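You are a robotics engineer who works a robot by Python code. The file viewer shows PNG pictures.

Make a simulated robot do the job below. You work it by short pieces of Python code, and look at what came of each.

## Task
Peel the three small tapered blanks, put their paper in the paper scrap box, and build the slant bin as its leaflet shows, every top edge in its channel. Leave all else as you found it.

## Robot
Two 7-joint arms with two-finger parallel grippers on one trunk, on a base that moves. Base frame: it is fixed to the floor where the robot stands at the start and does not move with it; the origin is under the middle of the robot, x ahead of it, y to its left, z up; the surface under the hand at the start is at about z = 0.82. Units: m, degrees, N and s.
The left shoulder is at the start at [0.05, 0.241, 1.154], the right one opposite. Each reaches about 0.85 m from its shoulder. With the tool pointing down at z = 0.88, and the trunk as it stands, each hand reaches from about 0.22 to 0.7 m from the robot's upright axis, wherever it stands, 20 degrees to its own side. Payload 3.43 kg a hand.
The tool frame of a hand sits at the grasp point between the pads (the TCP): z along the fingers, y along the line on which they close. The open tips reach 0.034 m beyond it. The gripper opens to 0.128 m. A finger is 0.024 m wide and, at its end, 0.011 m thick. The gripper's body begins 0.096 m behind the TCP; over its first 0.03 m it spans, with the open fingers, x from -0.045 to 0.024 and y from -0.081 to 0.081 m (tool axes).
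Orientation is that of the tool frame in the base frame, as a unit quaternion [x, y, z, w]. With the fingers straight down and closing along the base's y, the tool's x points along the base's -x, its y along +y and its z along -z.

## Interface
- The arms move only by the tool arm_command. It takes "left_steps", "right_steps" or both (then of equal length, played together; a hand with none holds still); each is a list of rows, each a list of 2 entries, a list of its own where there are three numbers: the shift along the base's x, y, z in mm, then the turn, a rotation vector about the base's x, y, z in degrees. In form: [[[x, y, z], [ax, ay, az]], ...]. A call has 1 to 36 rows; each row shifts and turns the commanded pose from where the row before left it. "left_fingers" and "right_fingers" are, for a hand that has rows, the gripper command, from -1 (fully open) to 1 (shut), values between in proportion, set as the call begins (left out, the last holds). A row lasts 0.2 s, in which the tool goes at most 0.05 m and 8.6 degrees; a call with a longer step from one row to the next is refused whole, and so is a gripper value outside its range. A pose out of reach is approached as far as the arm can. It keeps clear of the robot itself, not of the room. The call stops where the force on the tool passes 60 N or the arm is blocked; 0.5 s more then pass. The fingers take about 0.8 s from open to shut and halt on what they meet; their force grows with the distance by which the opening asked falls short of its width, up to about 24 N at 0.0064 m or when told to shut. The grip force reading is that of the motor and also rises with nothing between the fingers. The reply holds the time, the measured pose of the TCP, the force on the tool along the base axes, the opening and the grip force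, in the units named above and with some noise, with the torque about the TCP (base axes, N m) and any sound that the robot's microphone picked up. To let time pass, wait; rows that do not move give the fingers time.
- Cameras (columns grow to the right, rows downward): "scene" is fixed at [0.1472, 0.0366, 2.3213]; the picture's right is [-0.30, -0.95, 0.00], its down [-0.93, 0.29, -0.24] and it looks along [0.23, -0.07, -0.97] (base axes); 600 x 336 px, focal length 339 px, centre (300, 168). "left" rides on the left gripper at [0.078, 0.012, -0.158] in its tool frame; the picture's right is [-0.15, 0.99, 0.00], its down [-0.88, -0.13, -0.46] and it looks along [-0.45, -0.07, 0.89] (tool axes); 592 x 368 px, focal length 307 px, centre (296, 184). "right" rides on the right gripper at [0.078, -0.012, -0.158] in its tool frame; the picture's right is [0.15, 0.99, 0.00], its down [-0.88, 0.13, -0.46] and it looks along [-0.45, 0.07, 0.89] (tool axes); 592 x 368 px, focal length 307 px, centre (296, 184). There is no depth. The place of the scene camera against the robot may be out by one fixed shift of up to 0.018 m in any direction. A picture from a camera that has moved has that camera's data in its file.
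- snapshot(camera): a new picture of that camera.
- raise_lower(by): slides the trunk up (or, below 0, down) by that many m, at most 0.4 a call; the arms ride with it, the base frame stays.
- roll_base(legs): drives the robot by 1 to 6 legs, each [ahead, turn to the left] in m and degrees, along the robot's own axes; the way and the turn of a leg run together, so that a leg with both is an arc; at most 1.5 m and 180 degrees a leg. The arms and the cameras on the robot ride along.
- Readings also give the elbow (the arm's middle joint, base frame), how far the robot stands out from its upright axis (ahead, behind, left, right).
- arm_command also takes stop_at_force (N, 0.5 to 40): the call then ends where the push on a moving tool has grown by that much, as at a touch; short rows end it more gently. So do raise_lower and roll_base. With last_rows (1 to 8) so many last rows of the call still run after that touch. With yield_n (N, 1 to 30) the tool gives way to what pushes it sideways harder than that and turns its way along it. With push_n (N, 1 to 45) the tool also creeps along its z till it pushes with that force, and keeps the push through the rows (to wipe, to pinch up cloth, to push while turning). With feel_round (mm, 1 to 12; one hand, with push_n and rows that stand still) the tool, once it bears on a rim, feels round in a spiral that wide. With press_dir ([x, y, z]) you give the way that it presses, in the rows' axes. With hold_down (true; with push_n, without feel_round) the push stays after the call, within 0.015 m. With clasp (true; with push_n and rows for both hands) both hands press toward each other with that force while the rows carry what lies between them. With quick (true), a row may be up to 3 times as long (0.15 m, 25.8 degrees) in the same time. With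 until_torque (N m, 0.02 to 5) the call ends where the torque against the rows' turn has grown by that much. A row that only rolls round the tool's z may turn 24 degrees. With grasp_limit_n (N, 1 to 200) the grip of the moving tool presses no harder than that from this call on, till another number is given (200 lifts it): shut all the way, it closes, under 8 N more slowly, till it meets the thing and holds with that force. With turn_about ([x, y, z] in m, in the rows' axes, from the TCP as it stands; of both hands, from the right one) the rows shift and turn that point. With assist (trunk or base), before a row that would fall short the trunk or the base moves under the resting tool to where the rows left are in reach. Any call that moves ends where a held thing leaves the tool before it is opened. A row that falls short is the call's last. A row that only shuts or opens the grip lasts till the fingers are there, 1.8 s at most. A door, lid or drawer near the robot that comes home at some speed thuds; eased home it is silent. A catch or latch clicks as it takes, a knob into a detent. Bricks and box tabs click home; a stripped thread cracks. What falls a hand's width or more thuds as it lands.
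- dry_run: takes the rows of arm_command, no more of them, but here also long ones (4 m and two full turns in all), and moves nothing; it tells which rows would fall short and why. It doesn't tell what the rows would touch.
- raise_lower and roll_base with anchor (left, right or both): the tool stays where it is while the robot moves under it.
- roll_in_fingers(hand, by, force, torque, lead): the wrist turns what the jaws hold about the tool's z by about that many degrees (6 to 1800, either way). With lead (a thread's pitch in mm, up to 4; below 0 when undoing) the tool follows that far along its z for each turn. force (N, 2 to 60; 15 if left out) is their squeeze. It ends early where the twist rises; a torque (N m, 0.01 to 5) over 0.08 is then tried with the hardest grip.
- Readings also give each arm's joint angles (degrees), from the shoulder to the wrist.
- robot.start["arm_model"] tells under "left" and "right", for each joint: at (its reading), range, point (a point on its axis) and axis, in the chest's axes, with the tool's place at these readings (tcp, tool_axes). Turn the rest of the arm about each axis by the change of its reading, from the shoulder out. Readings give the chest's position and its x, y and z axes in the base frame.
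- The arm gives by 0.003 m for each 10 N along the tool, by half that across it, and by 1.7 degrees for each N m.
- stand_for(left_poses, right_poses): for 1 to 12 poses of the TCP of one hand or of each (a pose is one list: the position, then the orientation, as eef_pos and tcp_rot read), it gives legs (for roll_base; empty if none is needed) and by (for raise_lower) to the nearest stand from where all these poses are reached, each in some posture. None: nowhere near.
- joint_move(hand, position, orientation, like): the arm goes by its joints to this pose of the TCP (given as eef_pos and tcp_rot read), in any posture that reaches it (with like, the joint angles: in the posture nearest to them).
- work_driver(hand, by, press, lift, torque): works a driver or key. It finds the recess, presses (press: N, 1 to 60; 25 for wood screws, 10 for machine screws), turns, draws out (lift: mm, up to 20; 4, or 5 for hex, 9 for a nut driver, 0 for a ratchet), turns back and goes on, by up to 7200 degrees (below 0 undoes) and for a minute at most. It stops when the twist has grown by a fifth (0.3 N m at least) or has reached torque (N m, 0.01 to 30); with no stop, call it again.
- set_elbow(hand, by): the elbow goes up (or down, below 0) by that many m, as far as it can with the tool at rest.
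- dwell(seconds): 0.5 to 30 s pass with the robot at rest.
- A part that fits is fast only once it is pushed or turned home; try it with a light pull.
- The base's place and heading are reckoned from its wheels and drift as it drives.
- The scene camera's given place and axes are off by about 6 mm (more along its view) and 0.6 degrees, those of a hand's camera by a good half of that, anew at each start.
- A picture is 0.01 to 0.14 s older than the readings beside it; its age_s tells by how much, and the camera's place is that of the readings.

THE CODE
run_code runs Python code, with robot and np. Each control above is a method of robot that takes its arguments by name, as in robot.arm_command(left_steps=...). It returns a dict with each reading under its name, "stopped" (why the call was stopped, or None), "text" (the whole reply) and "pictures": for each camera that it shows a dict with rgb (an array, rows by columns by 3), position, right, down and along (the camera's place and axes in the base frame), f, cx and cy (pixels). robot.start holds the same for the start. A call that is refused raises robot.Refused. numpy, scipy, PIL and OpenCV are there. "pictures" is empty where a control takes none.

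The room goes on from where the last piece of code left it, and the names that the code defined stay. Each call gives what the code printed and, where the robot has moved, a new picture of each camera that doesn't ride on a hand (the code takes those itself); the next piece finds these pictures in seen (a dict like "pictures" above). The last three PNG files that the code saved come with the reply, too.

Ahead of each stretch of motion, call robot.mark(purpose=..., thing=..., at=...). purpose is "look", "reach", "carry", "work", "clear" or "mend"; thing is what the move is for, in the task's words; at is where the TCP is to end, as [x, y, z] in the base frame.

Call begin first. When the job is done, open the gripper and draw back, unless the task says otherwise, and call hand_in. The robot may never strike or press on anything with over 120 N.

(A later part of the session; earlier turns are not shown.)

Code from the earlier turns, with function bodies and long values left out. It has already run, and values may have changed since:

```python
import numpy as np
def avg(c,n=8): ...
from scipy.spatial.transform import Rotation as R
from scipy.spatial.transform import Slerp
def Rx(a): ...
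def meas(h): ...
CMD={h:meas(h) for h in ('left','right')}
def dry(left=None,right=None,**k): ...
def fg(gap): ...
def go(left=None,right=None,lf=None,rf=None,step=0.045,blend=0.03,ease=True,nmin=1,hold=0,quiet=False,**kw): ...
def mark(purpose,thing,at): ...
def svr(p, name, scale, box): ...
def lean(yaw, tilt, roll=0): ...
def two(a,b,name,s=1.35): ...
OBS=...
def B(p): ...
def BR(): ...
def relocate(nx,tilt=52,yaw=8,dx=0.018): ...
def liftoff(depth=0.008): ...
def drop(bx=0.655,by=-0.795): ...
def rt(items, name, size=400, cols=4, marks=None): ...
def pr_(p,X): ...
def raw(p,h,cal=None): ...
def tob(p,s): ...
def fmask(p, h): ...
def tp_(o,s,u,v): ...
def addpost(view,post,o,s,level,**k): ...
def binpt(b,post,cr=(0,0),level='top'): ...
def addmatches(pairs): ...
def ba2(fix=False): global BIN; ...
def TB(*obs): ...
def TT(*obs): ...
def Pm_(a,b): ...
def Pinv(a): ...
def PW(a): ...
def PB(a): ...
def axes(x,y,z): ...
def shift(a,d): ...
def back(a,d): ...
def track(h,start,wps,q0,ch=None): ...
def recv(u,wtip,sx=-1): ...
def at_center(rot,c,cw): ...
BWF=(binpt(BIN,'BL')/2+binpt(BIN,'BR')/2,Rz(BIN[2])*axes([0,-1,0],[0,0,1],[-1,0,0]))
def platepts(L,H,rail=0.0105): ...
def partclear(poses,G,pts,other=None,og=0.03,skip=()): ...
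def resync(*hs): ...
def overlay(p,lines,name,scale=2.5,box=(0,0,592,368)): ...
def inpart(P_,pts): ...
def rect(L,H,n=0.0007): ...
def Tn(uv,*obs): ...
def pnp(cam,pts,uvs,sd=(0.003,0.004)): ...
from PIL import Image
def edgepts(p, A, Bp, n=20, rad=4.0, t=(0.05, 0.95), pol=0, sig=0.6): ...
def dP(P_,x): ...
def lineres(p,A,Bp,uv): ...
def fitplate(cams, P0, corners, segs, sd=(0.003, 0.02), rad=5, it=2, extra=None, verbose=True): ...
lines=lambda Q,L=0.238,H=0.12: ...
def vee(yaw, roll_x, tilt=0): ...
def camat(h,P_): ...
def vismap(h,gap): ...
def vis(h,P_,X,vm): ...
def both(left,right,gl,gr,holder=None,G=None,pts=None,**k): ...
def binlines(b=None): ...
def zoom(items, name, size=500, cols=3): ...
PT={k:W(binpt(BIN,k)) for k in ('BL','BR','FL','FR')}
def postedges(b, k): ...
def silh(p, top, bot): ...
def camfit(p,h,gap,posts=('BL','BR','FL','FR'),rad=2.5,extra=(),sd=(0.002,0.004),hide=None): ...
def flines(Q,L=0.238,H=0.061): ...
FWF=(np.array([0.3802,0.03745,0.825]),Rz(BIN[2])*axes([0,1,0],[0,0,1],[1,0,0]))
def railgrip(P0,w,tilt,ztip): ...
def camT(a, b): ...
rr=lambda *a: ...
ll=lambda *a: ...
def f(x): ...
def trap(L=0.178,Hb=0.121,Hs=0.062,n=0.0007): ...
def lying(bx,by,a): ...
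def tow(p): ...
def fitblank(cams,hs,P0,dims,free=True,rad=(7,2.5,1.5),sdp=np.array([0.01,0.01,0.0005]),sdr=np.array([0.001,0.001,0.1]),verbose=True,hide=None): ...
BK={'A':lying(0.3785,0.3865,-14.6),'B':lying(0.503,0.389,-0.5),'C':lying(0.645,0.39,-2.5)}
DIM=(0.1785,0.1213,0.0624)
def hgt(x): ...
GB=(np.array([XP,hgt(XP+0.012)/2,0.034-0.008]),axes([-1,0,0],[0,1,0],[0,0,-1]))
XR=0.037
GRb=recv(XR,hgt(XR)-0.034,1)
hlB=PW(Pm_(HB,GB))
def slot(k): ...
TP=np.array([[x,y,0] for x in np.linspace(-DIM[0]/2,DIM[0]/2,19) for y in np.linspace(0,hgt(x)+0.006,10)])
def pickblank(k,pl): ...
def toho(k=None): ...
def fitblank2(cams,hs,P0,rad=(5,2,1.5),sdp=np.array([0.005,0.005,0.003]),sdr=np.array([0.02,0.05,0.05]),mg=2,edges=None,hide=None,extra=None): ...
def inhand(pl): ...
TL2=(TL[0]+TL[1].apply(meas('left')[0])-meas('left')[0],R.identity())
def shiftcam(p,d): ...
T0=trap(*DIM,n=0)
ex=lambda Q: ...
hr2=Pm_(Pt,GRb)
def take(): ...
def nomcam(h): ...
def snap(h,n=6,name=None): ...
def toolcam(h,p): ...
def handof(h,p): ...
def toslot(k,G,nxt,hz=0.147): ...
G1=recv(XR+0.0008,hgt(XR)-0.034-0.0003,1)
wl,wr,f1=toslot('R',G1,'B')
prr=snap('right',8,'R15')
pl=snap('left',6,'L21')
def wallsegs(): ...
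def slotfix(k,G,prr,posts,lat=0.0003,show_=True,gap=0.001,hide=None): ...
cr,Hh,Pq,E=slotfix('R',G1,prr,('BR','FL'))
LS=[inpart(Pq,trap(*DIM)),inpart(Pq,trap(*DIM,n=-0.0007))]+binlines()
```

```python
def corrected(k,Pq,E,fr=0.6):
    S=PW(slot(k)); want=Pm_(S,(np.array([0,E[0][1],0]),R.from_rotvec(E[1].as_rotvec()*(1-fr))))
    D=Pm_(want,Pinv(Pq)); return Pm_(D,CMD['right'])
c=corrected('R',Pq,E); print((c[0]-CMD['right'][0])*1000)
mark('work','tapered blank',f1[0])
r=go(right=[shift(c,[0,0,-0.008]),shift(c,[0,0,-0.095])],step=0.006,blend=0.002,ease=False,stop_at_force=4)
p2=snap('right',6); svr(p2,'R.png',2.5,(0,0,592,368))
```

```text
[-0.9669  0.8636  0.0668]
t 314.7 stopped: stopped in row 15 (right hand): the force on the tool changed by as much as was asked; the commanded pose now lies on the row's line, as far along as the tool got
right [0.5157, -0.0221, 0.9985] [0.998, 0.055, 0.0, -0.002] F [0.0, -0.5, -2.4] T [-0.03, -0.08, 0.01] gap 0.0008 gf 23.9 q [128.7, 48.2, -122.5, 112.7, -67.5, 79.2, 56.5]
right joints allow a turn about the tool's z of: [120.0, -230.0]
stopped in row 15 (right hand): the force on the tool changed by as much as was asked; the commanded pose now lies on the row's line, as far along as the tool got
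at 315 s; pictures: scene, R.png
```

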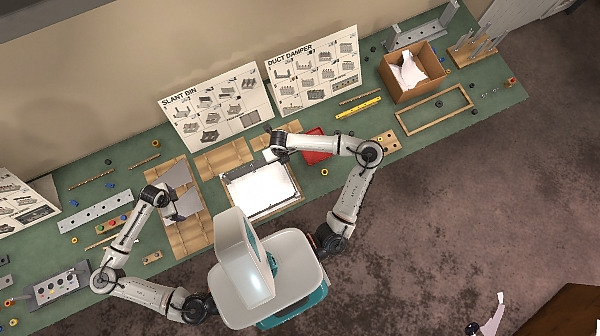

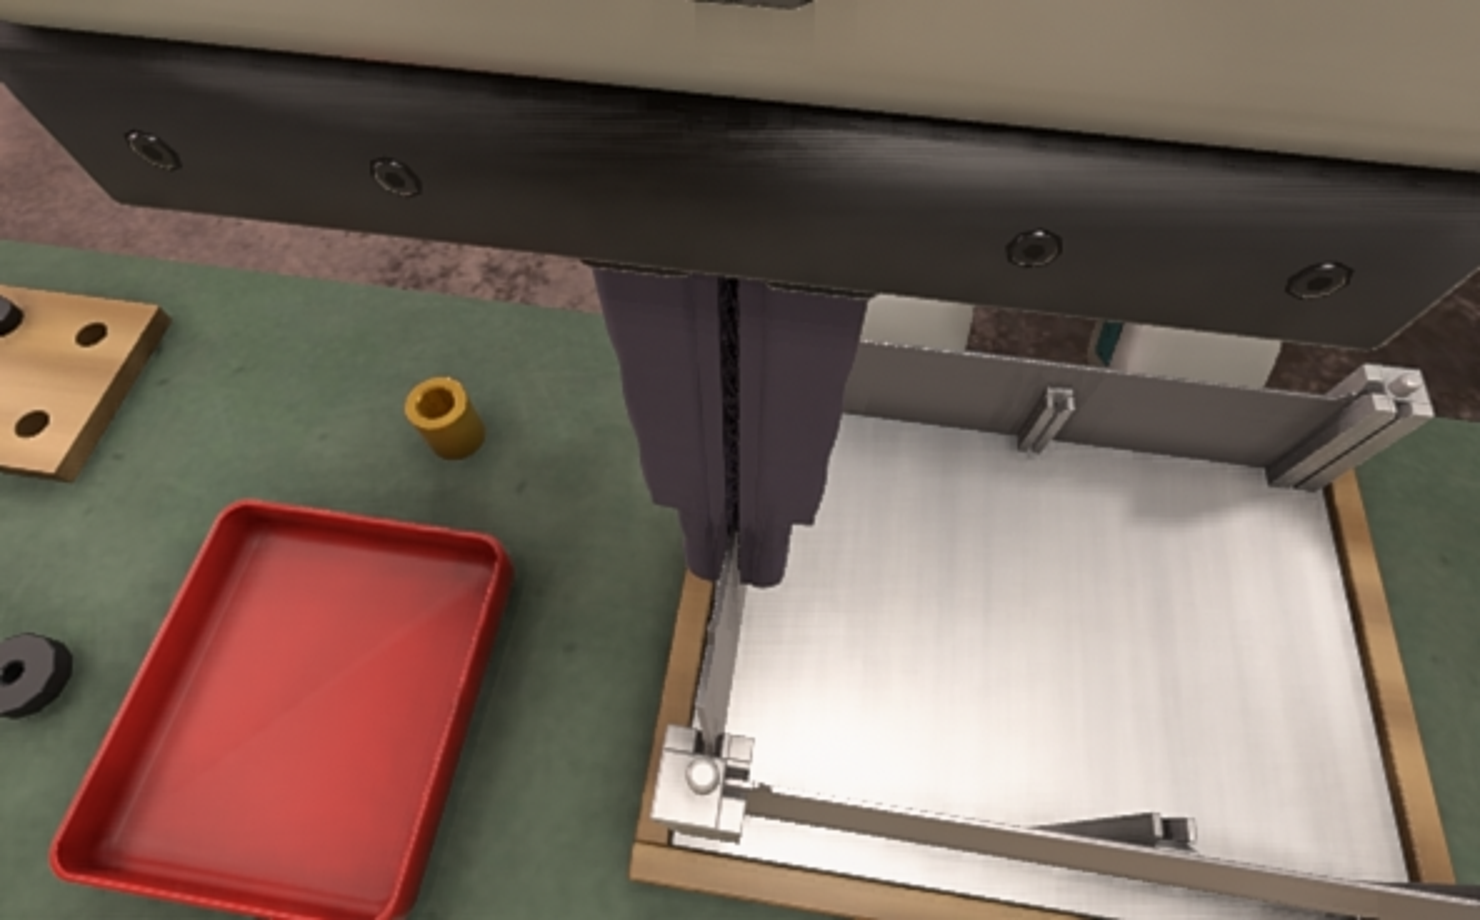

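```python
cr,Hh,Pq,E=slotfix('R',G1,p2,('BR','FL'))
tr=toolcam('right',p2); tr0=toolcam('right',prr)
Pi=Pinv(G1); LS=[inpart(Pi,trap(*DIM)),inpart(Pi,trap(*DIM,n=-0.0007))]
LS2=[inpart(Pq,trap(*DIM)),inpart(Pq,trap(*DIM,n=-0.0007))]+binlines()
zoom([(tr0,inpart(Pi,T0[2]),40,LS),(tr,inpart(Pi,T0[2]),40,LS),(cr,PT['BR'],34,LS2),(tr0,inpart(Pi,T0[2]),40,None),(tr,inpart(Pi,T0[2]),40,None),(cr,PT['BR'],34,None)],'T.png')
s=avg('scene',8); im=Image.fromarray(s['rgb']).crop((250,130,330,220)).resize((800,900),Image.BICUBIC); im.save('S.png')
print(r['text'])
```

```text
cam shift mm [2.2 0.  0.6] rot [-0.17  0.18  0.17] n 55 mad px 0.21
blank in slot frame: e,w,n mm [-0.7 70.4 -0.4] rot about e,w,n [-0.1   0.06 -0.15]
corners [[-89.9, 70.6, -0.3], [88.6, 70.1, -0.5], [88.9, 191.4, -0.7], [-89.8, 133.0, -0.4]]
clock: 314.7
left_eef_pos: [0.5022, 0.4558, 0.908]
left_tcp_rot: [0.669, 0.743, 0.003, -0.002]
left_contact_force: [0.7, 0.0, -0.2]
left_wrist_torque: [-0.01, 0.0, -0.01]
left_finger_gap: 0.1145
left_gripper_force: 0.1
left_joint angles: [90.5, 50.9, -92.3, 102.8, 89.5, -88.3, -39.8]
left_elbow: [0.2737, 0.6474, 1.1546]
right_eef_pos: [0.5157, -0.0221, 0.9985]
right_tcp_rot: [0.998, 0.055, 0.0, -0.002]
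right_contact_force: [0.0, -0.5, -2.4]
right_wrist_torque: [-0.03, -0.08, 0.01]
right_finger_gap: 0.0008
right_gripper_force: 23.9
right_joint angles: [128.7, 48.2, -122.5, 112.7, -67.5, 79.2, 56.5]
right_elbow: [0.3643, -0.2752, 1.2829]
right joints allow a turn about the tool's z of: [120.0, -230.0]
trunk travel left (down, up): [-0.325, 0.076]
robot x, y, heading: [0.0778, 0.1464, 7.9]
stands out: [0.537, 0.28, 0.532, 0.532]
chest position: [0.0767, 0.149, 1.1529]
chest axes: [[0.9911, 0.1332, -0.0002], [-0.1332, 0.9911, 0.0001], [0.0002, -0.0001, 1.0]]
stopped in row 15 (right hand): the force on the tool changed by as much as was asked; the commanded pose now lies on the row's line, as far along as the tool got
at 315 s; pictures: T.png, S.png
```

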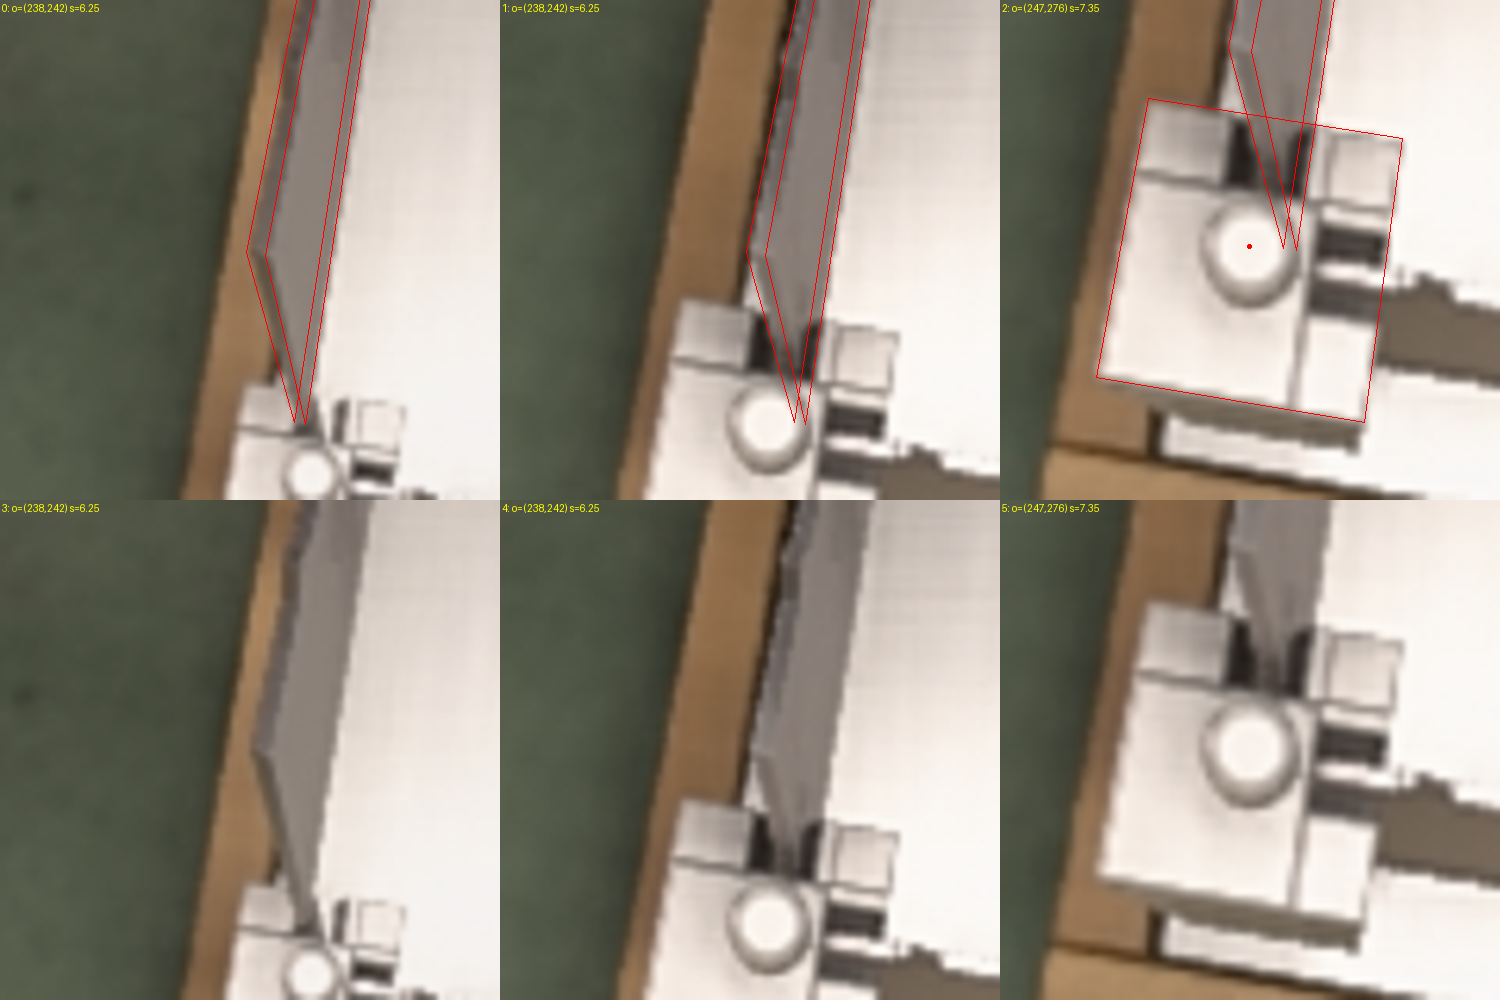

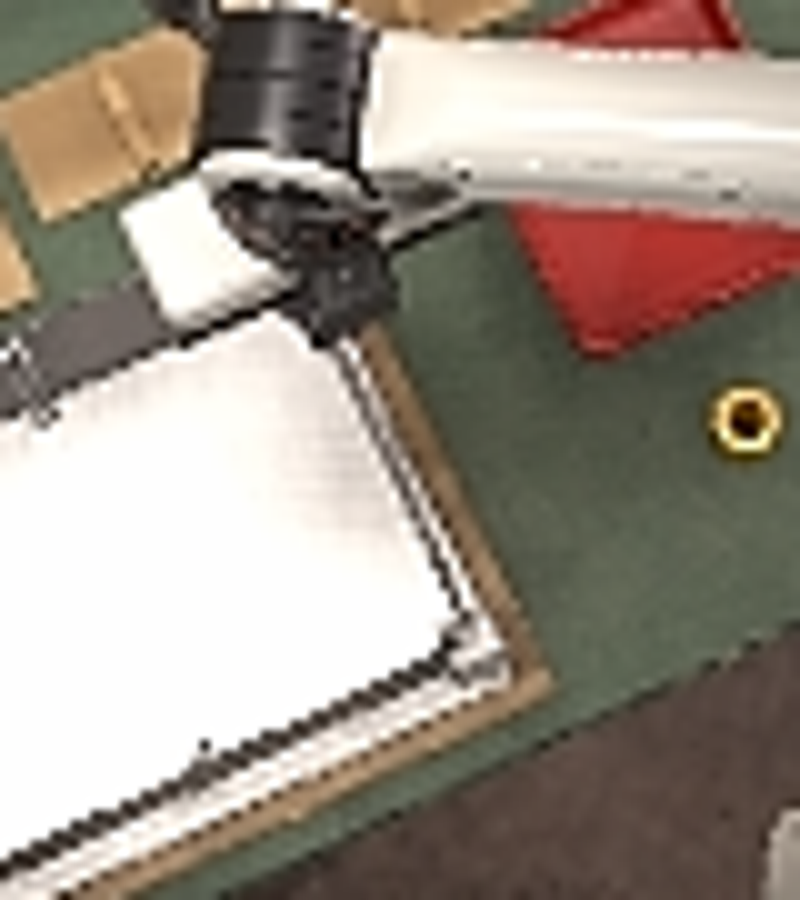

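```python
c=CMD['right']; d=BR().apply([0.001,0,0])
r=go(right=[shift(c,d+[0,0,-0.0003]),shift(c,d+[0,0,-0.015])],step=0.003,blend=0.0,ease=False,stop_at_force=7)
print(B(meas('right')[0]))
```

```text
t 316.2 stopped: None
right [0.5173, -0.0229, 0.9827] [0.998, 0.055, 0.0, -0.002] F [0.3, 0.4, -2.4] T [-0.03, -0.03, 0.04] gap 0.0008 gf 23.7 q [127.0, 48.2, -123.2, 113.2, -69.2, 77.5, 56.9]
right joints allow a turn about the tool's z of: [120.0, -230.0]
[ 0.5133 -0.0877  0.9827]
at 316 s; pictures: scene
```

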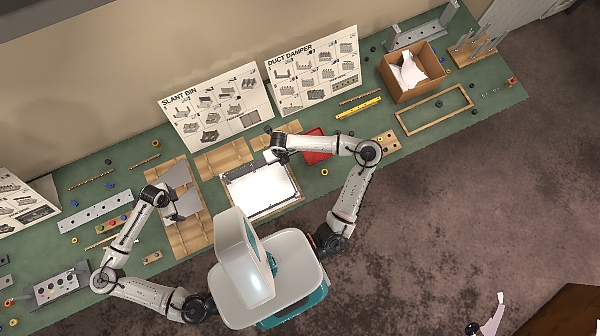

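```python
c=CMD['right']
r=go(right=[shift(c,[0,0,-0.058])],step=0.008,ease=False,stop_at_force=8)
print(B(meas('right')[0]),B(f1[0]))
p2=snap('right',6); cr,Hh,Pq,E=slotfix('R',G1,p2,('BR','FL')); svr(p2,'R.png',2.5,(0,0,592,368))
```

```text
t 319.5 stopped: stopped in row 8 (right hand): the force on the tool changed by as much as was asked; the commanded pose now lies on the row's line, as far along as the tool got
right [0.5173, -0.0223, 0.9303] [0.998, 0.055, 0.0, -0.001] F [-0.6, 0.2, 0.9] T [-0.06, 0.04, 0.04] gap 0.0008 gf 23.9 q [120.7, 47.9, -125.6, 114.3, -75.7, 71.4, 59.1]
right joints allow a turn about the tool's z of: [120.0, -230.0]
stopped in row 8 (right hand): the force on the tool changed by as much as was asked; the commanded pose now lies on the row's line, as far along as the tool got
[ 0.5133 -0.0871  0.9303] [ 0.5121 -0.088   0.9288]
cam shift mm [ 1.4 -0.6  2.2] rot [-0.14  0.09  0.05] n 32 mad px 0.33
blank in slot frame: e,w,n mm [ 0.9  2.4 -0.8] rot about e,w,n [ 0.07  0.15 -0.16]
corners [[-88.4, 2.6, -0.6], [90.1, 2.2, -1.1], [90.4, 123.5, -0.9], [-88.2, 65.0, -0.5]]
at 319 s; pictures: scene, R.png
```

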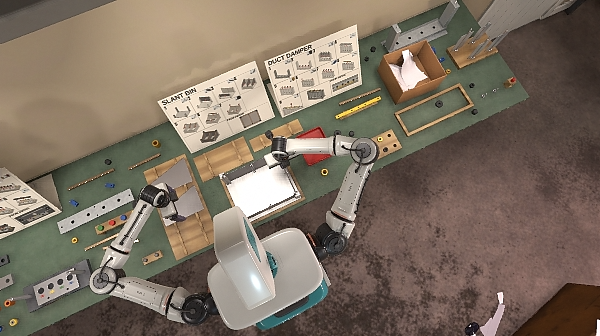

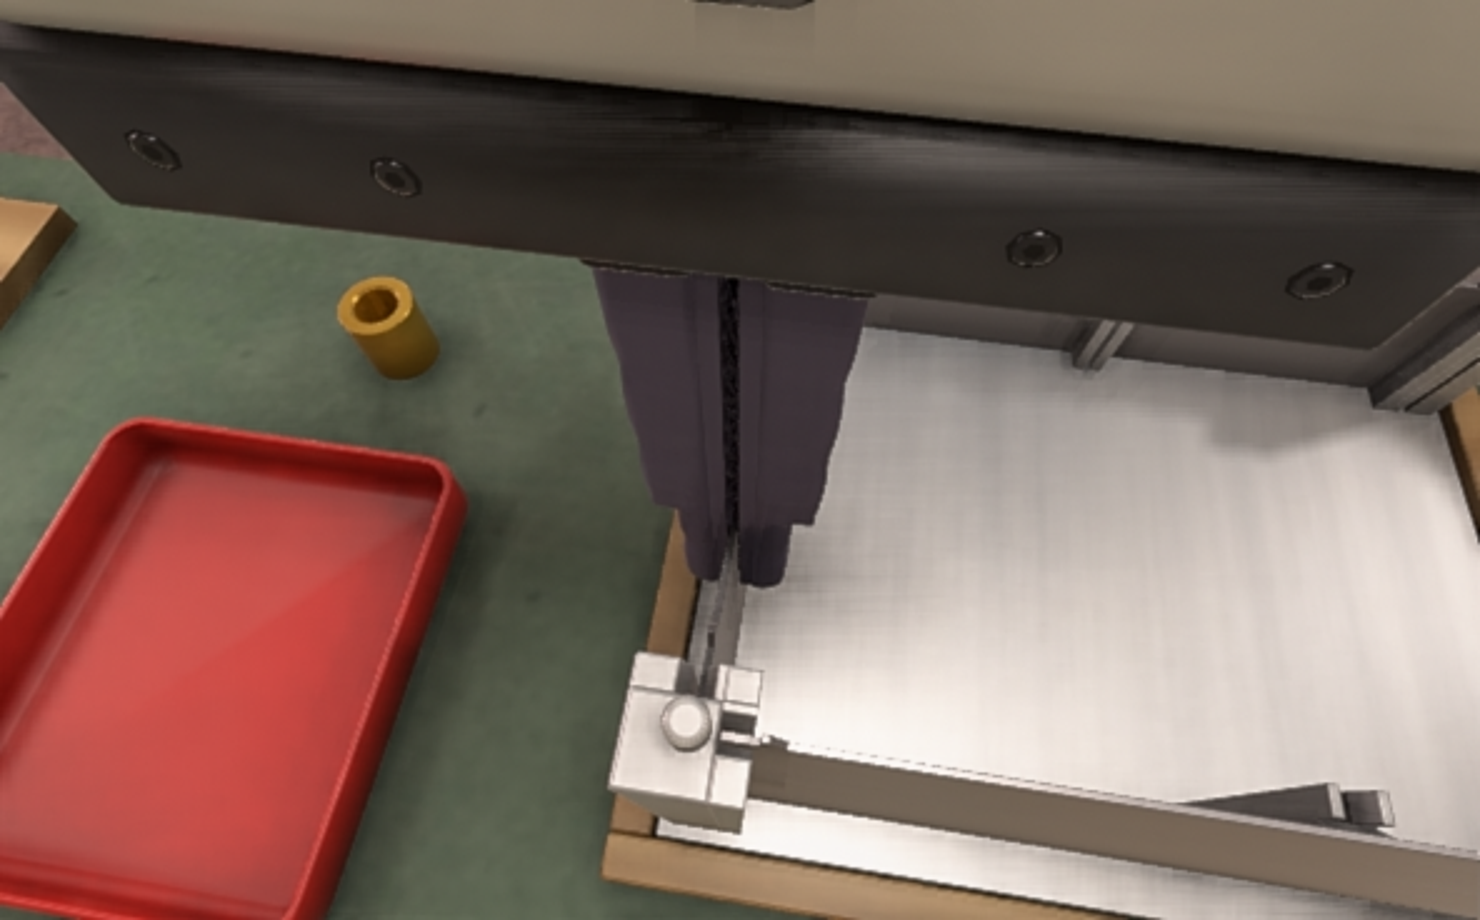

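```python
OBS['sideR']=((0.39,-0.090,0.82),(0.56,-0.086,0.952))
def nextpick(k):
    pl=snap('left',6); resync('left')
    g,Pb=pickblank(k,pl); g=shift(g,[0,0,-0.001])
    mark('reach','tapered blank',g[0])
    r=go(left=[g],right=[CMD['right']],rf=fg(0.03),step=0.02,stop_at_force=3.5)
    print(B(meas('left')[0]),B(g[0]))
    if r['stopped']: return r
    r=go(left=[CMD['left']],right=[shift(CMD['right'],[0,0,0.075])],lf=1,step=0.03,nmin=4)
    return r
r=nextpick('B')
pl=snap('left',4); prr=snap('right',4); two(pl,prr,'L.png')
```

```text
left cmd-meas mm [0.5 1.7 0.9] deg [-0.39  0.06  0.14]
d [-1.  -2.6  1.5] [-0.03 -0.04 -0.11] dims [0.1785 0.1213 0.0624] [(0, 18, -0.2), (1, 16, 0.2), (2, 18, -0.1), (3, 17, 0.1)]
[0.5019 0.3931 0.8344] -0.4230804256982452
t 321.9 stopped: None
left [0.4992, 0.4587, 0.861] [0.669, 0.744, 0.0, -0.001] F [0.4, -0.1, 0.0] T [0.02, 0.03, -0.01] gap 0.1145 gf 0.1 q [85.1, 51.1, -93.9, 102.0, 85.4, -83.1, -40.4]
right [0.5173, -0.0223, 0.9303] [0.998, 0.055, 0.0, -0.001] F [0.7, 0.5, 0.0] T [-0.03, 0.02, -0.01] gap 0.0301 gf 0.0 q [120.7, 47.9, -125.6, 114.3, -75.8, 71.4, 59.1]
left joints allow a turn about the tool's z of: [130.0, -210.0]
right joints allow a turn about the tool's z of: [120.0, -230.0]
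[0.5494 0.3929 0.861 ] [0.5499 0.3922 0.8594]
t 323.3 stopped: None
left [0.4991, 0.4589, 0.8608] [0.669, 0.744, 0.0, -0.001] F [-0.1, 0.1, 0.5] T [-0.01, -0.11, -0.04] gap 0.0953 gf 23.7 q [85.0, 51.1, -93.9, 102.0, 85.4, -83.1, -40.4]
right [0.5174, -0.0219, 1.005] [0.998, 0.055, 0.0, -0.001] F [-0.2, 0.3, -0.5] T [-0.01, 0.03, 0.04] gap 0.0301 gf 0.3 q [127.6, 48.7, -120.0, 112.1, -67.7, 81.3, 56.6]
left joints allow a turn about the tool's z of: [130.0, -210.0]
right joints allow a turn about the tool's z of: [120.0, -230.0]
at 323 s; pictures: scene, L.png
```

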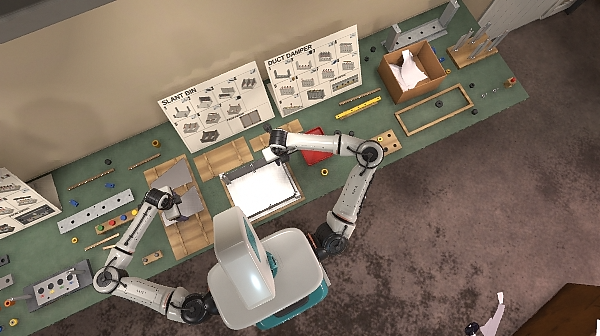

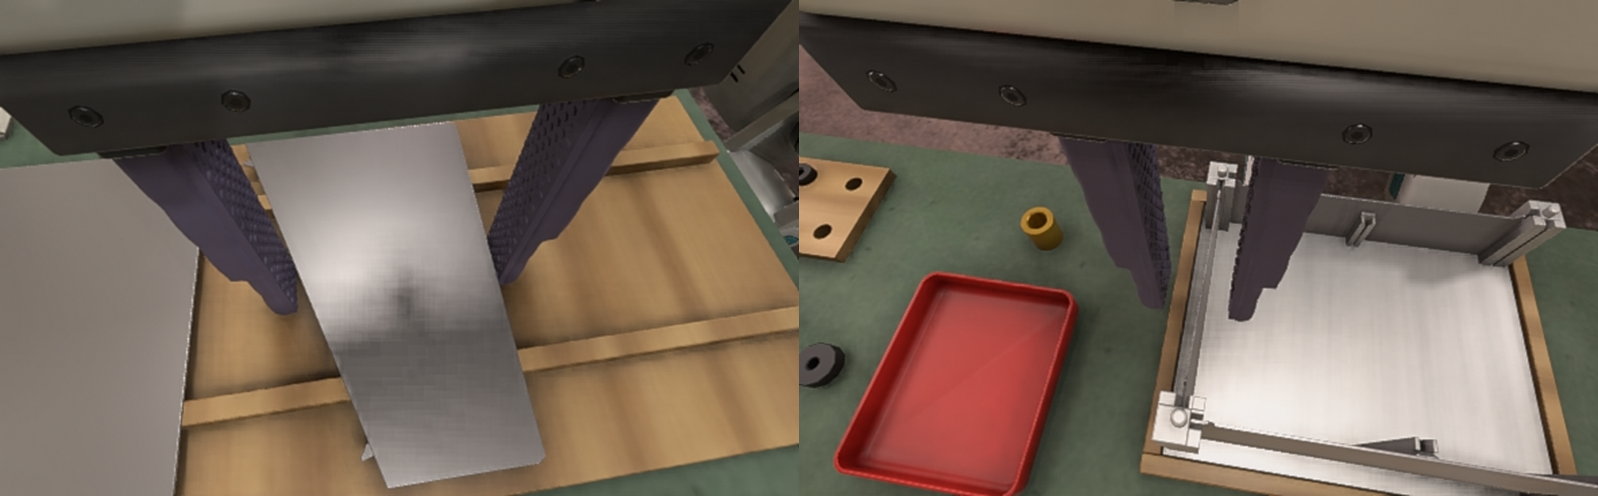

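```python
preB=back(hr2,0.095)
def meet():
    wp=toho(); c=CMD['right']
    mR=(0.5*c[0]+0.5*preB[0]+[0,0,0.025],BR()*Rx(22)*lean(-90,0))
    both(wp,[mR,preB],0.096,0.03,'left',GB,TP)
    mark('carry','tapered blank',hlB[0])
    r=go(left=wp,right=[mR,preB],hold=1)
    pl=snap('left',6); prr=snap('right',6)
    Pt=fitblank2([shiftcam(pl,TL2[0])],[('left',0.095)],Pm_(TL2,Pm_(handof('left',pl),Pinv(GB))),rad=(7,2.5,1.5),mg=-1,sdr=np.array([0.005,0.008,0.05]))
    LS=[inpart(Pt,trap(*DIM)),inpart(Pt,trap(*DIM,n=-0.0007))]
    zoom([(prr,inpart(Pt,np.array([-0.089,0.05,0])),28,LS),(prr,inpart(Pt,np.array([0,0.05,0])),40,LS),(prr,inpart(Pt,np.array([0.089,0.07,0])),28,LS),(prr,inpart(Pt,np.array([-0.089,0.05,0])),28,None),(shiftcam(pl,TL2[0]),inpart(Pt,np.array([0,0.05,0])),150,LS),(prr,inpart(Pt,np.array([0.089,0.07,0])),28,None)],'T.png')
    return pl,prr,Pt
pl,prr,Pt=meet()
```

```text
26 hands [0.348, 0.339, 0.329, 0.323, 0.321, 0.306, 0.294, 0.284, 0.276, 0.271, 0.267, 0.257, 0.24, 0.219, 0.199, 0.181, 0.164, 0.148, 0.133, 0.119, 0.106, 0.093, 0.079, 0.067, 0.06, 0.056]
part-other ['-', '-', '-', '-', '-', '-', '-', '-', '-', '-', '-', '-', '-', '-', '-', '-', '-', '-', '-', '-', '-', '-', '-', '-', '-', '-'] part {'bench': 0.026}
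left {'bench': 0.018} right {'postBR': 0.035, 'sideR': 0.025}
t 328.9 stopped: None
left [0.4707, 0.2656, 1.0644] [0.921, 0.052, 0.021, 0.385] F [0.6, -0.4, -1.3] T [0.04, -0.01, -0.03] gap 0.0953 gf 23.2 q [82.8, 51.5, -67.2, 113.7, 115.0, -67.7, -120.4]
right [0.4459, 0.1323, 1.151] [-0.051, 0.926, 0.374, -0.012] F [0.2, 0.4, -0.8] T [-0.01, 0.0, 0.0] gap 0.0301 gf 0.1 q [108.7, 55.0, -78.8, 118.1, -52.3, 66.3, -111.9]
left joints allow a turn about the tool's z of: [50.0, -330.0]
right joints allow a turn about the tool's z of: [320.0, -70.0]
d [0.3 0.6 1.1] [-0.04  0.17 -0.6 ] [(0, 22, -0.0), (1, 22, 0.0), (2, 21, -0.1), (3, 21, -0.0)]
at 329 s; pictures: scene, T.png
```

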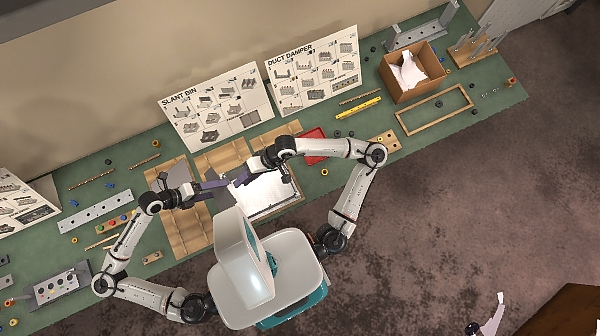

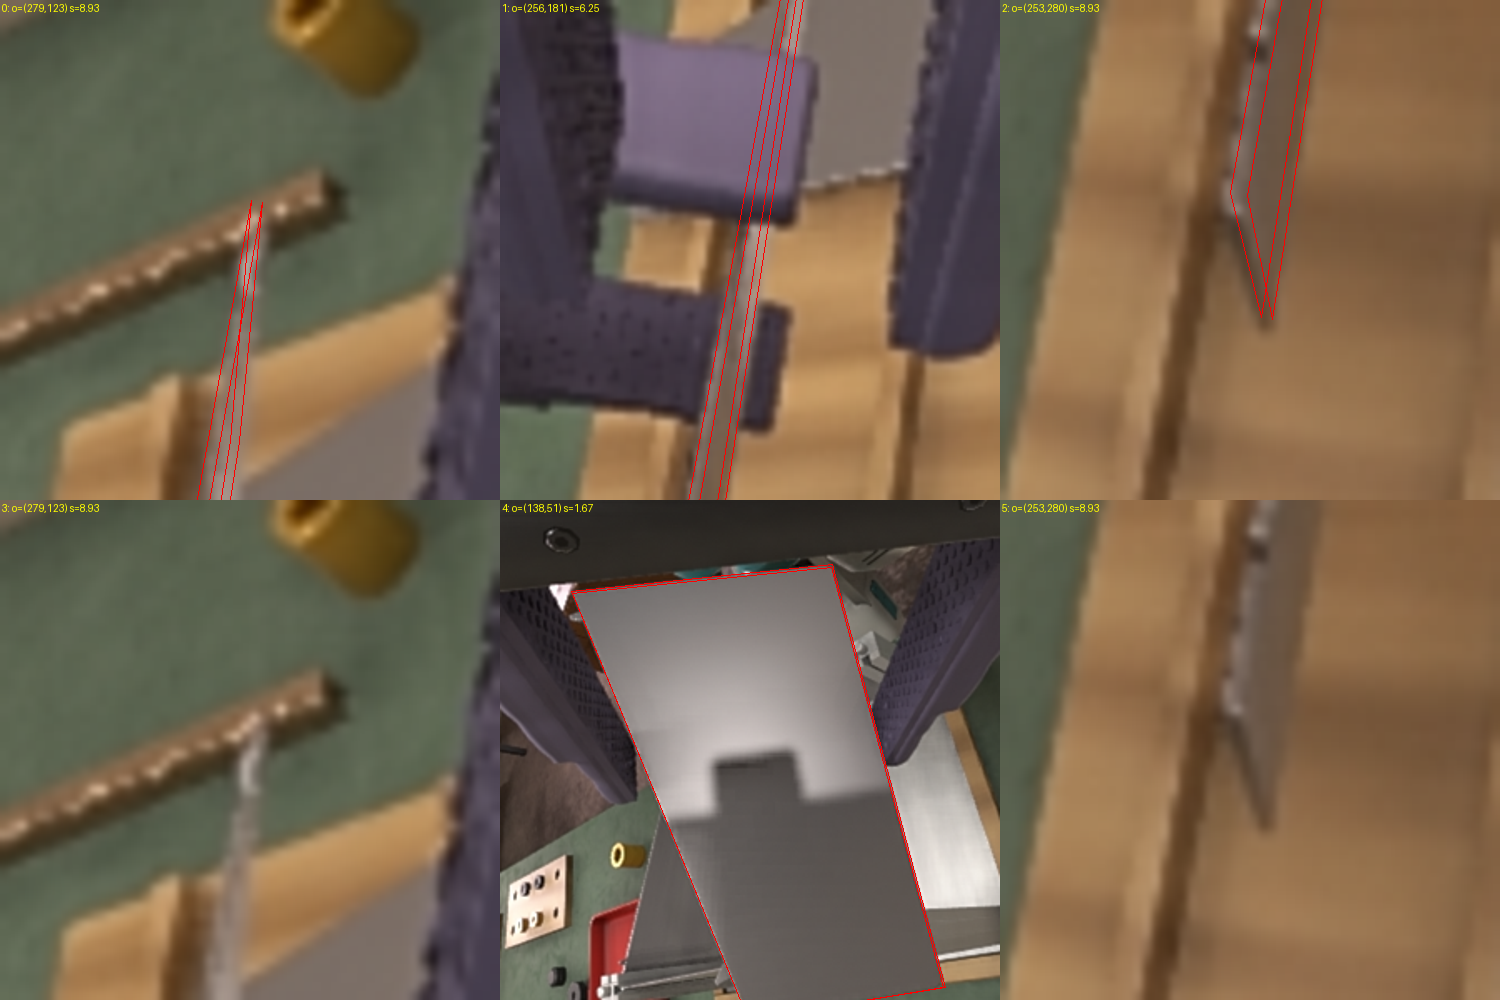

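```python
def reachin(Pt,de=0.0):
    hr2=Pm_(Pt,shift(GRb,[de,0,0]))
    mark('reach','tapered blank',hr2[0])
    r=go(right=[back(hr2,0.055),hr2],step=0.025,hold=1)
    return hr2,r
def seat(pl,prr,G):
    Pq=Pm_(handof('right',prr),Pinv(G))
    Pl=fitblank2([shiftcam(pl,TL2[0])],[('left',0.114)],Pq,rad=(4,2,1.5),mg=3)
    Pi=Pinv(G); overlay(toolcam('right',prr),[inpart(Pi,trap(*DIM)),inpart(Pi,trap(*DIM,n=-0.0007))],'R.png',8,(230,200,350,340))
    overlay(shiftcam(pl,TL2[0]),[inpart(Pl,trap(*DIM))],'L.png',2)
hr2,r=reachin(Pt,0.001)
if not r['stopped'] and np.linalg.norm(r['right_contact_force'])<3:
    pl,prr=take(); seat(pl,prr,GRb)
```

```text
t 330.4 stopped: None
right [0.4403, 0.2014, 1.0862] [-0.05, 0.924, 0.378, -0.016] F [0.0, 0.0, 0.3] T [0.02, 0.01, 0.01] gap 0.0301 gf 0.0 q [104.5, 45.3, -86.7, 121.2, -64.7, 52.6, -104.3]
right joints allow a turn about the tool's z of: [340.0, -70.0]
t 331.1 stopped: None
right [0.4386, 0.2016, 1.086] [-0.051, 0.924, 0.38, -0.015] F [-1.3, 1.1, 1.1] T [0.12, -0.06, 0.08] gap 0.0011 gf 23.6 q [104.4, 45.3, -86.7, 121.2, -64.7, 52.4, -104.5]
right joints allow a turn about the tool's z of: [340.0, -70.0]
t 331.1 stopped: None
left [0.4718, 0.2649, 1.0647] [0.921, 0.053, 0.021, 0.385] F [1.2, -1.4, -3.1] T [0.05, 0.04, 0.05] gap 0.0952 gf 23.4 q [83.7, 51.7, -68.2, 113.7, 115.4, -67.3, -120.4]
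right joints allow a turn about the tool's z of: [340.0, -70.0]
t 332.8 stopped: None
left [0.4672, 0.2968, 1.0971] [0.923, 0.053, 0.023, 0.381] F [-0.2, 0.6, 0.7] T [0.01, -0.02, -0.02] gap 0.1141 gf 0.1 q [86.1, 55.1, -64.4, 111.9, 120.3, -73.3, -122.4]
left joints allow a turn about the tool's z of: [50.0, -330.0]
t 332.8 stopped: None
right [0.4393, 0.2018, 1.0841] [-0.049, 0.925, 0.378, -0.017] F [-0.7, 0.3, -1.3] T [-0.12, 0.02, 0.0] gap 0.0011 gf 24.1 q [104.5, 45.2, -86.8, 121.0, -64.7, 52.7, -104.3]
left joints allow a turn about the tool's z of: [50.0, -330.0]
d [-0.2  1.1  0.3] [0.14 0.63 0.07] [(0, 22, -0.2), (1, 22, 0.0), (2, 17, -0.0), (3, 22, 0.0)]
at 333 s; pictures: scene, R.png, L.png
```

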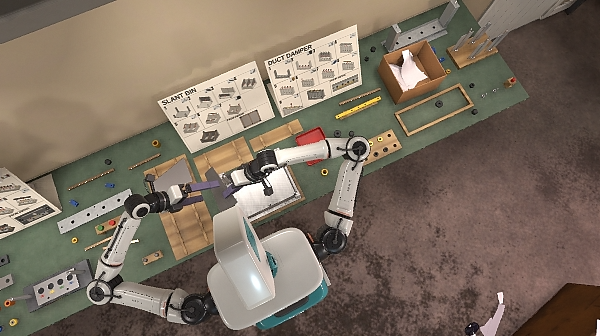

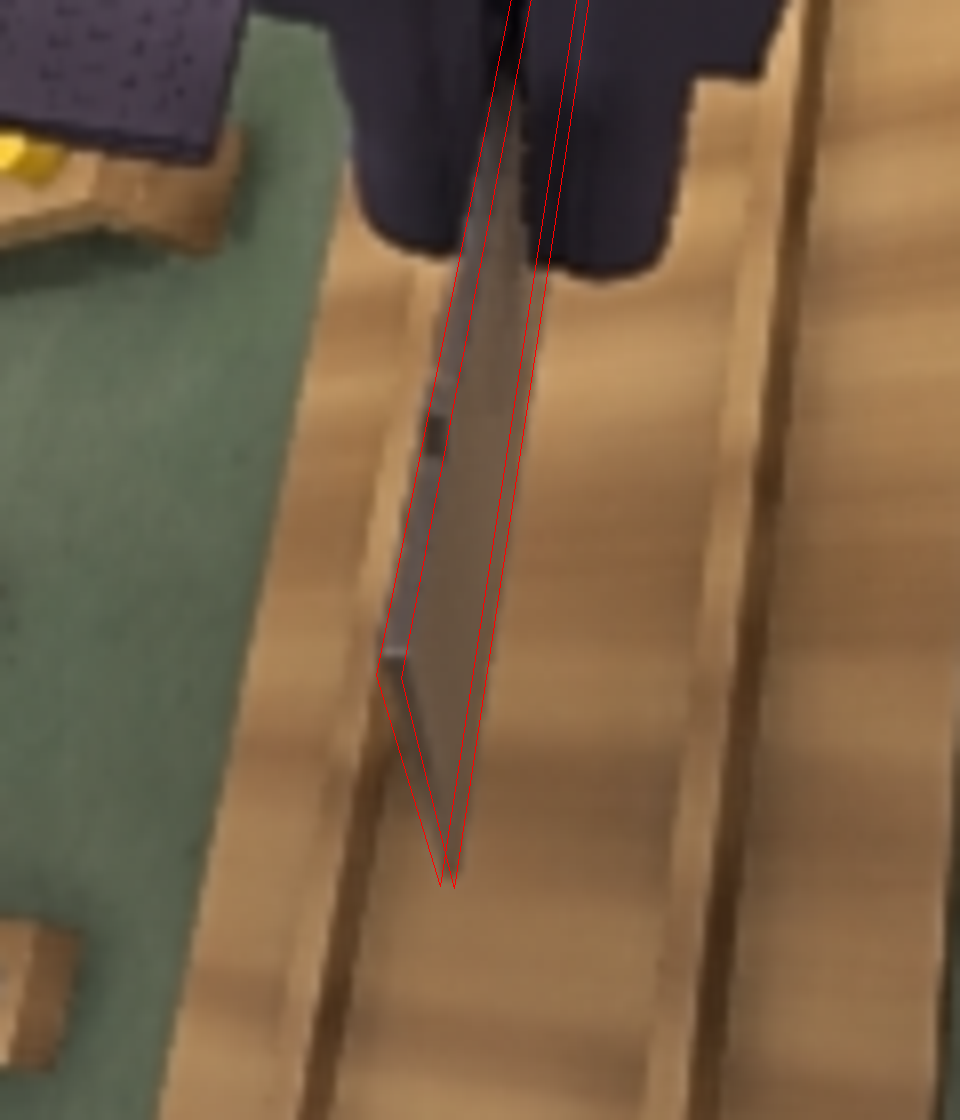

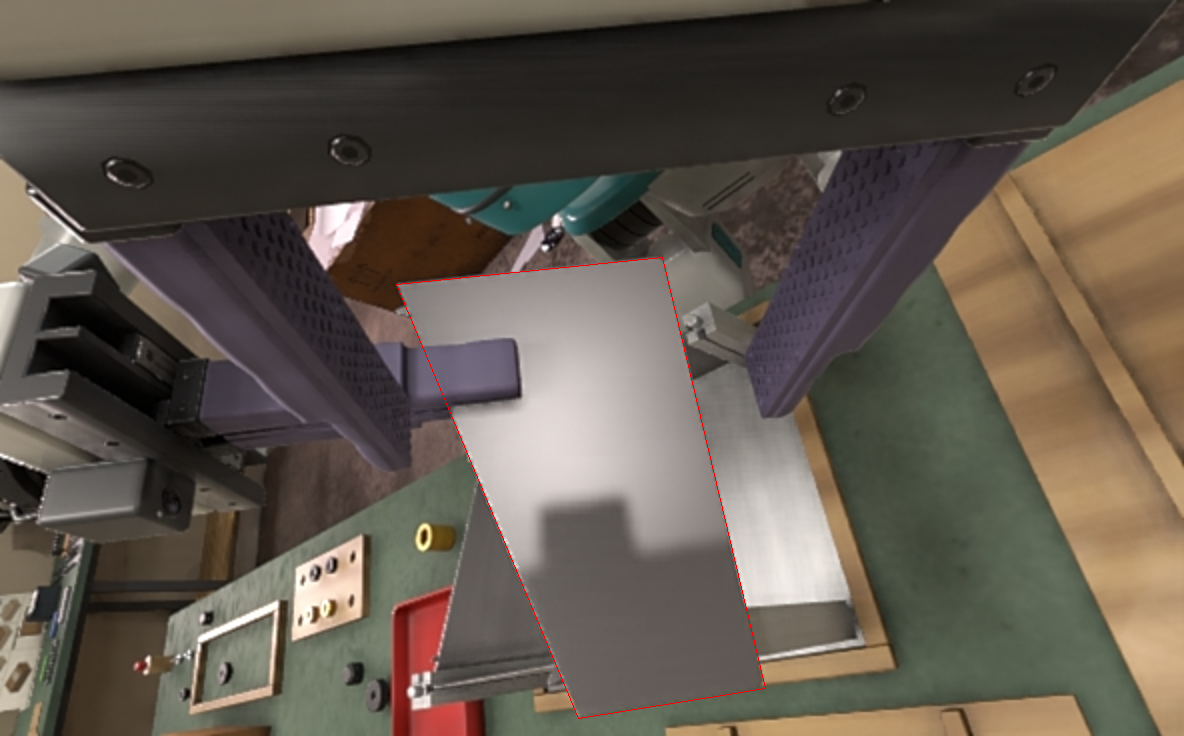

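```python
G2=recv(XR+0.0013,hgt(XR)-0.034-0.0005,1)
wl,wr,f2=toslot('M',G2,'C',hz=0.137)
both(wl,wr,0.114,0.0,'right',G2,TP)
mark('carry','tapered blank',f2[0])
r=go(left=wl,right=wr,hold=2)
prr=snap('right',8,'R16')
cr,Hh,Pq,E=slotfix('M',G2,prr,('BR','BL','FL','FR'),lat=0.0001)
def raillines():
    o=[]
    for P0,H in ((BWF,0.122),(FWF,0.061)):
        o.append(inpart(PW(P0),np.array([[-0.0056,H-0.015,0.0007],[-0.0056,H-0.015,0.0105],[0.0056,H-0.015,0.0105],[0.0056,H-0.015,0.0007]])))
        o.append(inpart(PW(P0),np.array([[-0.1,H,0],[0.1,H,0]])))
    return o
LS=[inpart(Pq,trap(*DIM)),inpart(Pq,trap(*DIM,n=-0.0007))]+binlines()+raillines()
overlay(cr,LS,'R.png')
X=inpart(PW(BWF),np.array([0,0.107,0.005]))
zoom([(cr,X,26,LS),(cr,X,26,None)],'T.png',size=700,cols=2)
```

```text
26 hands [0.026, 0.034, 0.047, 0.06, 0.073, 0.087, 0.103, 0.12, 0.135, 0.144, 0.155, 0.159, 0.159, 0.164, 0.174, 0.187, 0.2, 0.206, 0.211, 0.218, 0.225, 0.234, 0.244, 0.251, 0.252, 0.252]
part-other [0.039, '-', '-', '-', '-', '-', '-', '-', '-', '-', '-', '-', '-', '-', '-', '-', '-', '-', '-', '-', '-', '-', '-', '-', '-', '-'] part {'postBL': 0.028, 'backwall': 0.008}
left {} right {}
t 338.5 stopped: None
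left [0.6428, 0.474, 0.9114] [0.678, 0.735, 0.003, -0.001] F [0.0, -0.8, -0.1] T [0.03, 0.01, -0.02] gap 0.1141 gf 0.0 q [90.8, 28.7, -93.3, 58.2, 91.7, -87.8, -63.6]
right [0.5026, 0.1007, 1.0634] [0.999, 0.05, 0.0, -0.003] F [0.7, 0.3, -2.9] T [-0.01, -0.06, 0.02] gap 0.0011 gf 24.4 q [139.6, 22.6, -125.5, 101.8, -46.4, 73.6, 59.7]
left joints allow a turn about the tool's z of: [100.0, -230.0]
right joints allow a turn about the tool's z of: [130.0, -250.0]
cam shift mm [ 1.1 -1.4  0.6] rot [-0.09 -0.05  0.03] n 114 mad px 0.16
blank in slot frame: e,w,n mm [ -0.8 134.2   0.8] rot about e,w,n [ 0.25 -0.36 -0.14]
corners [[-90.1, 134.4, 0.2], [88.4, 134.0, 1.4], [88.7, 255.3, 1.9], [-89.9, 196.8, 0.5]]
at 339 s; pictures: scene, R.png, T.png
```

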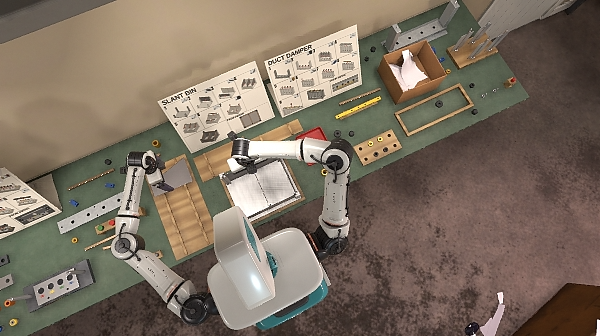

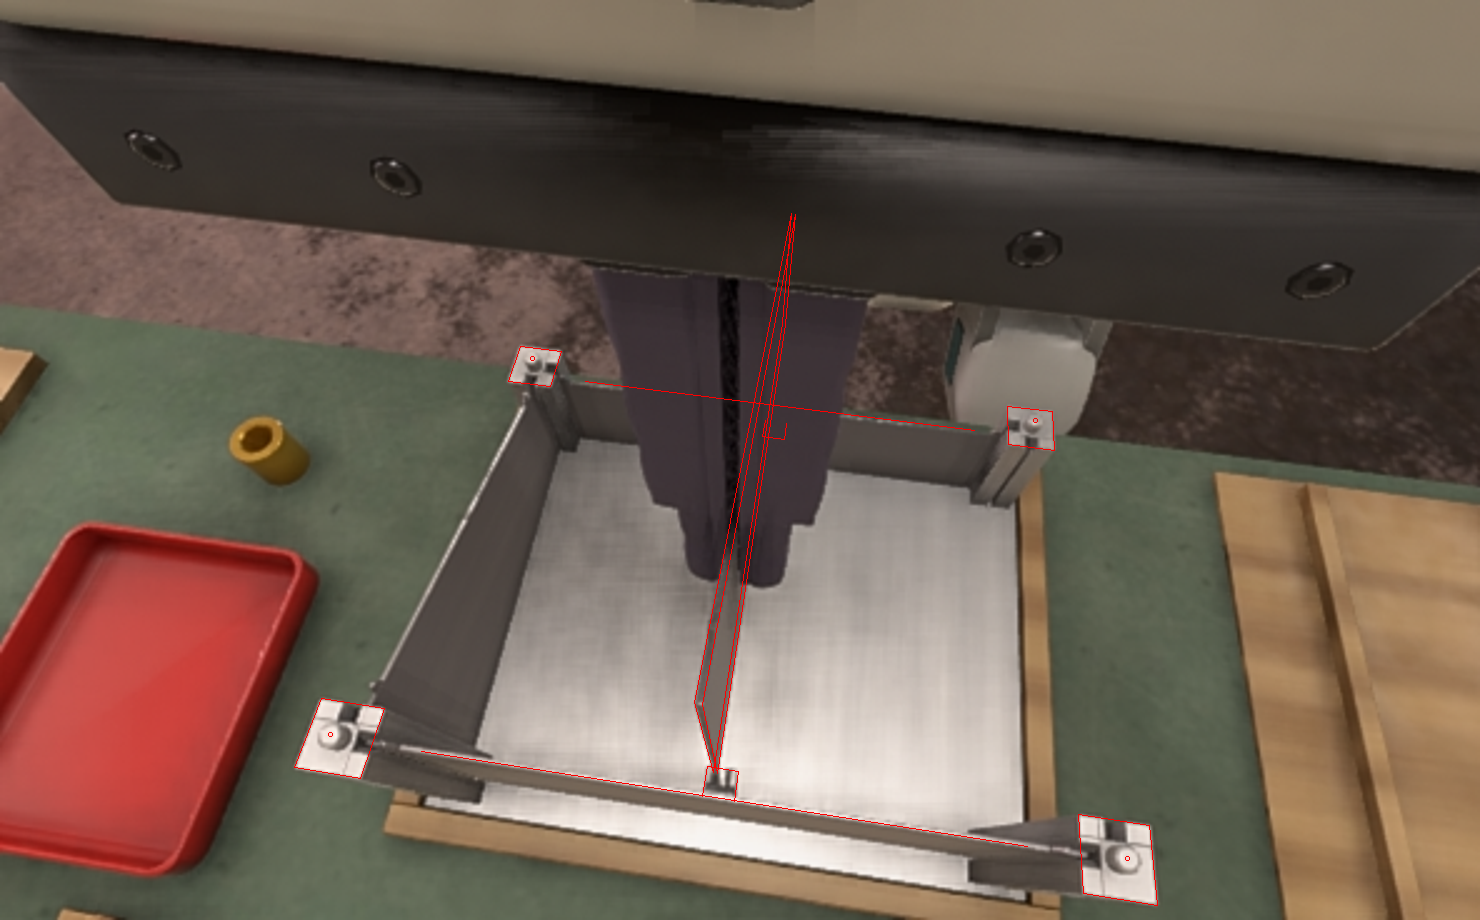

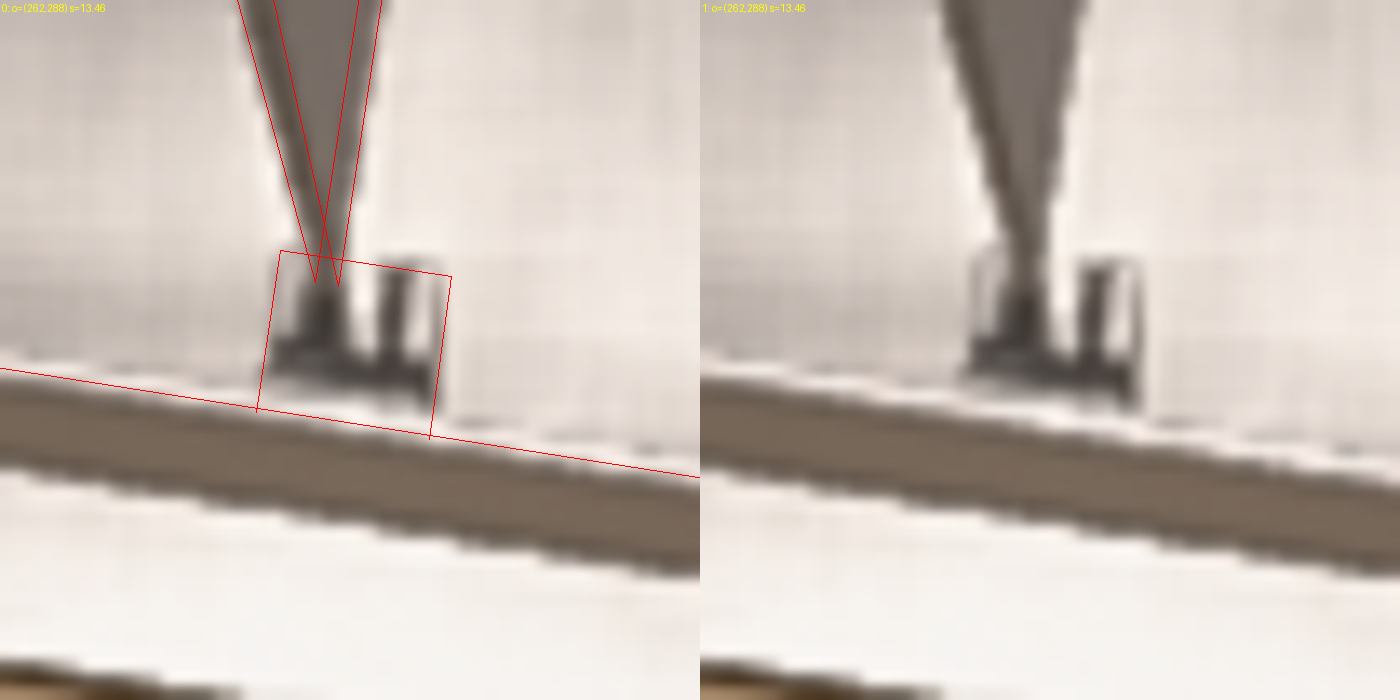

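```python
def corrected(k,Pq,E,fr=0.7,e=0.0004,n=0.0):
    S=PW(slot(k)); want=Pm_(S,(np.array([e,E[0][1],n]),R.from_rotvec(E[1].as_rotvec()*(1-fr))))
    D=Pm_(want,Pinv(Pq)); return Pm_(D,CMD['right'])
c=corrected('M',Pq,E,n=0.0003); print((c[0]-CMD['right'][0])*1000)
mark('work','tapered blank',f2[0])
r=go(right=[shift(c,[0,0,-0.01]),shift(c,[0,0,-E[0][1]-0.003])],step=0.006,blend=0.002,ease=False,stop_at_force=7)
print(B(meas('right')[0]),B(f2[0]))
p2=snap('right',6); cr,Hh,Pq,E=slotfix('M',G2,p2,('BR','BL','FL','FR'),lat=0.0001); svr(p2,'R.png',2.5,(0,0,592,368))
```

```text
[0.9328 1.1036 0.0659]
t 344.6 stopped: None
right [0.5038, 0.1026, 0.9277] [0.999, 0.053, -0.002, -0.001] F [0.4, 0.0, 3.2] T [-0.05, 0.36, 0.02] gap 0.0011 gf 24.4 q [123.9, 21.4, -129.5, 107.6, -63.3, 59.3, 69.1]
right joints allow a turn about the tool's z of: [110.0, -240.0]
[0.514  0.0385 0.9277] [0.5133 0.0367 0.9286]
cam shift mm [ 0.8 -1.3 -0. ] rot [ 0.24  0.01 -0.01] n 16 mad px 0.14
blank in slot frame: e,w,n mm [ 0.4 -1.6 -0. ] rot about e,w,n [ 0.15 -0.18  0.05]
corners [[-88.9, -1.7, -0.3], [89.6, -1.5, 0.3], [89.5, 119.8, 0.6], [-88.9, 60.7, -0.1]]
at 345 s; pictures: scene, R.png
```

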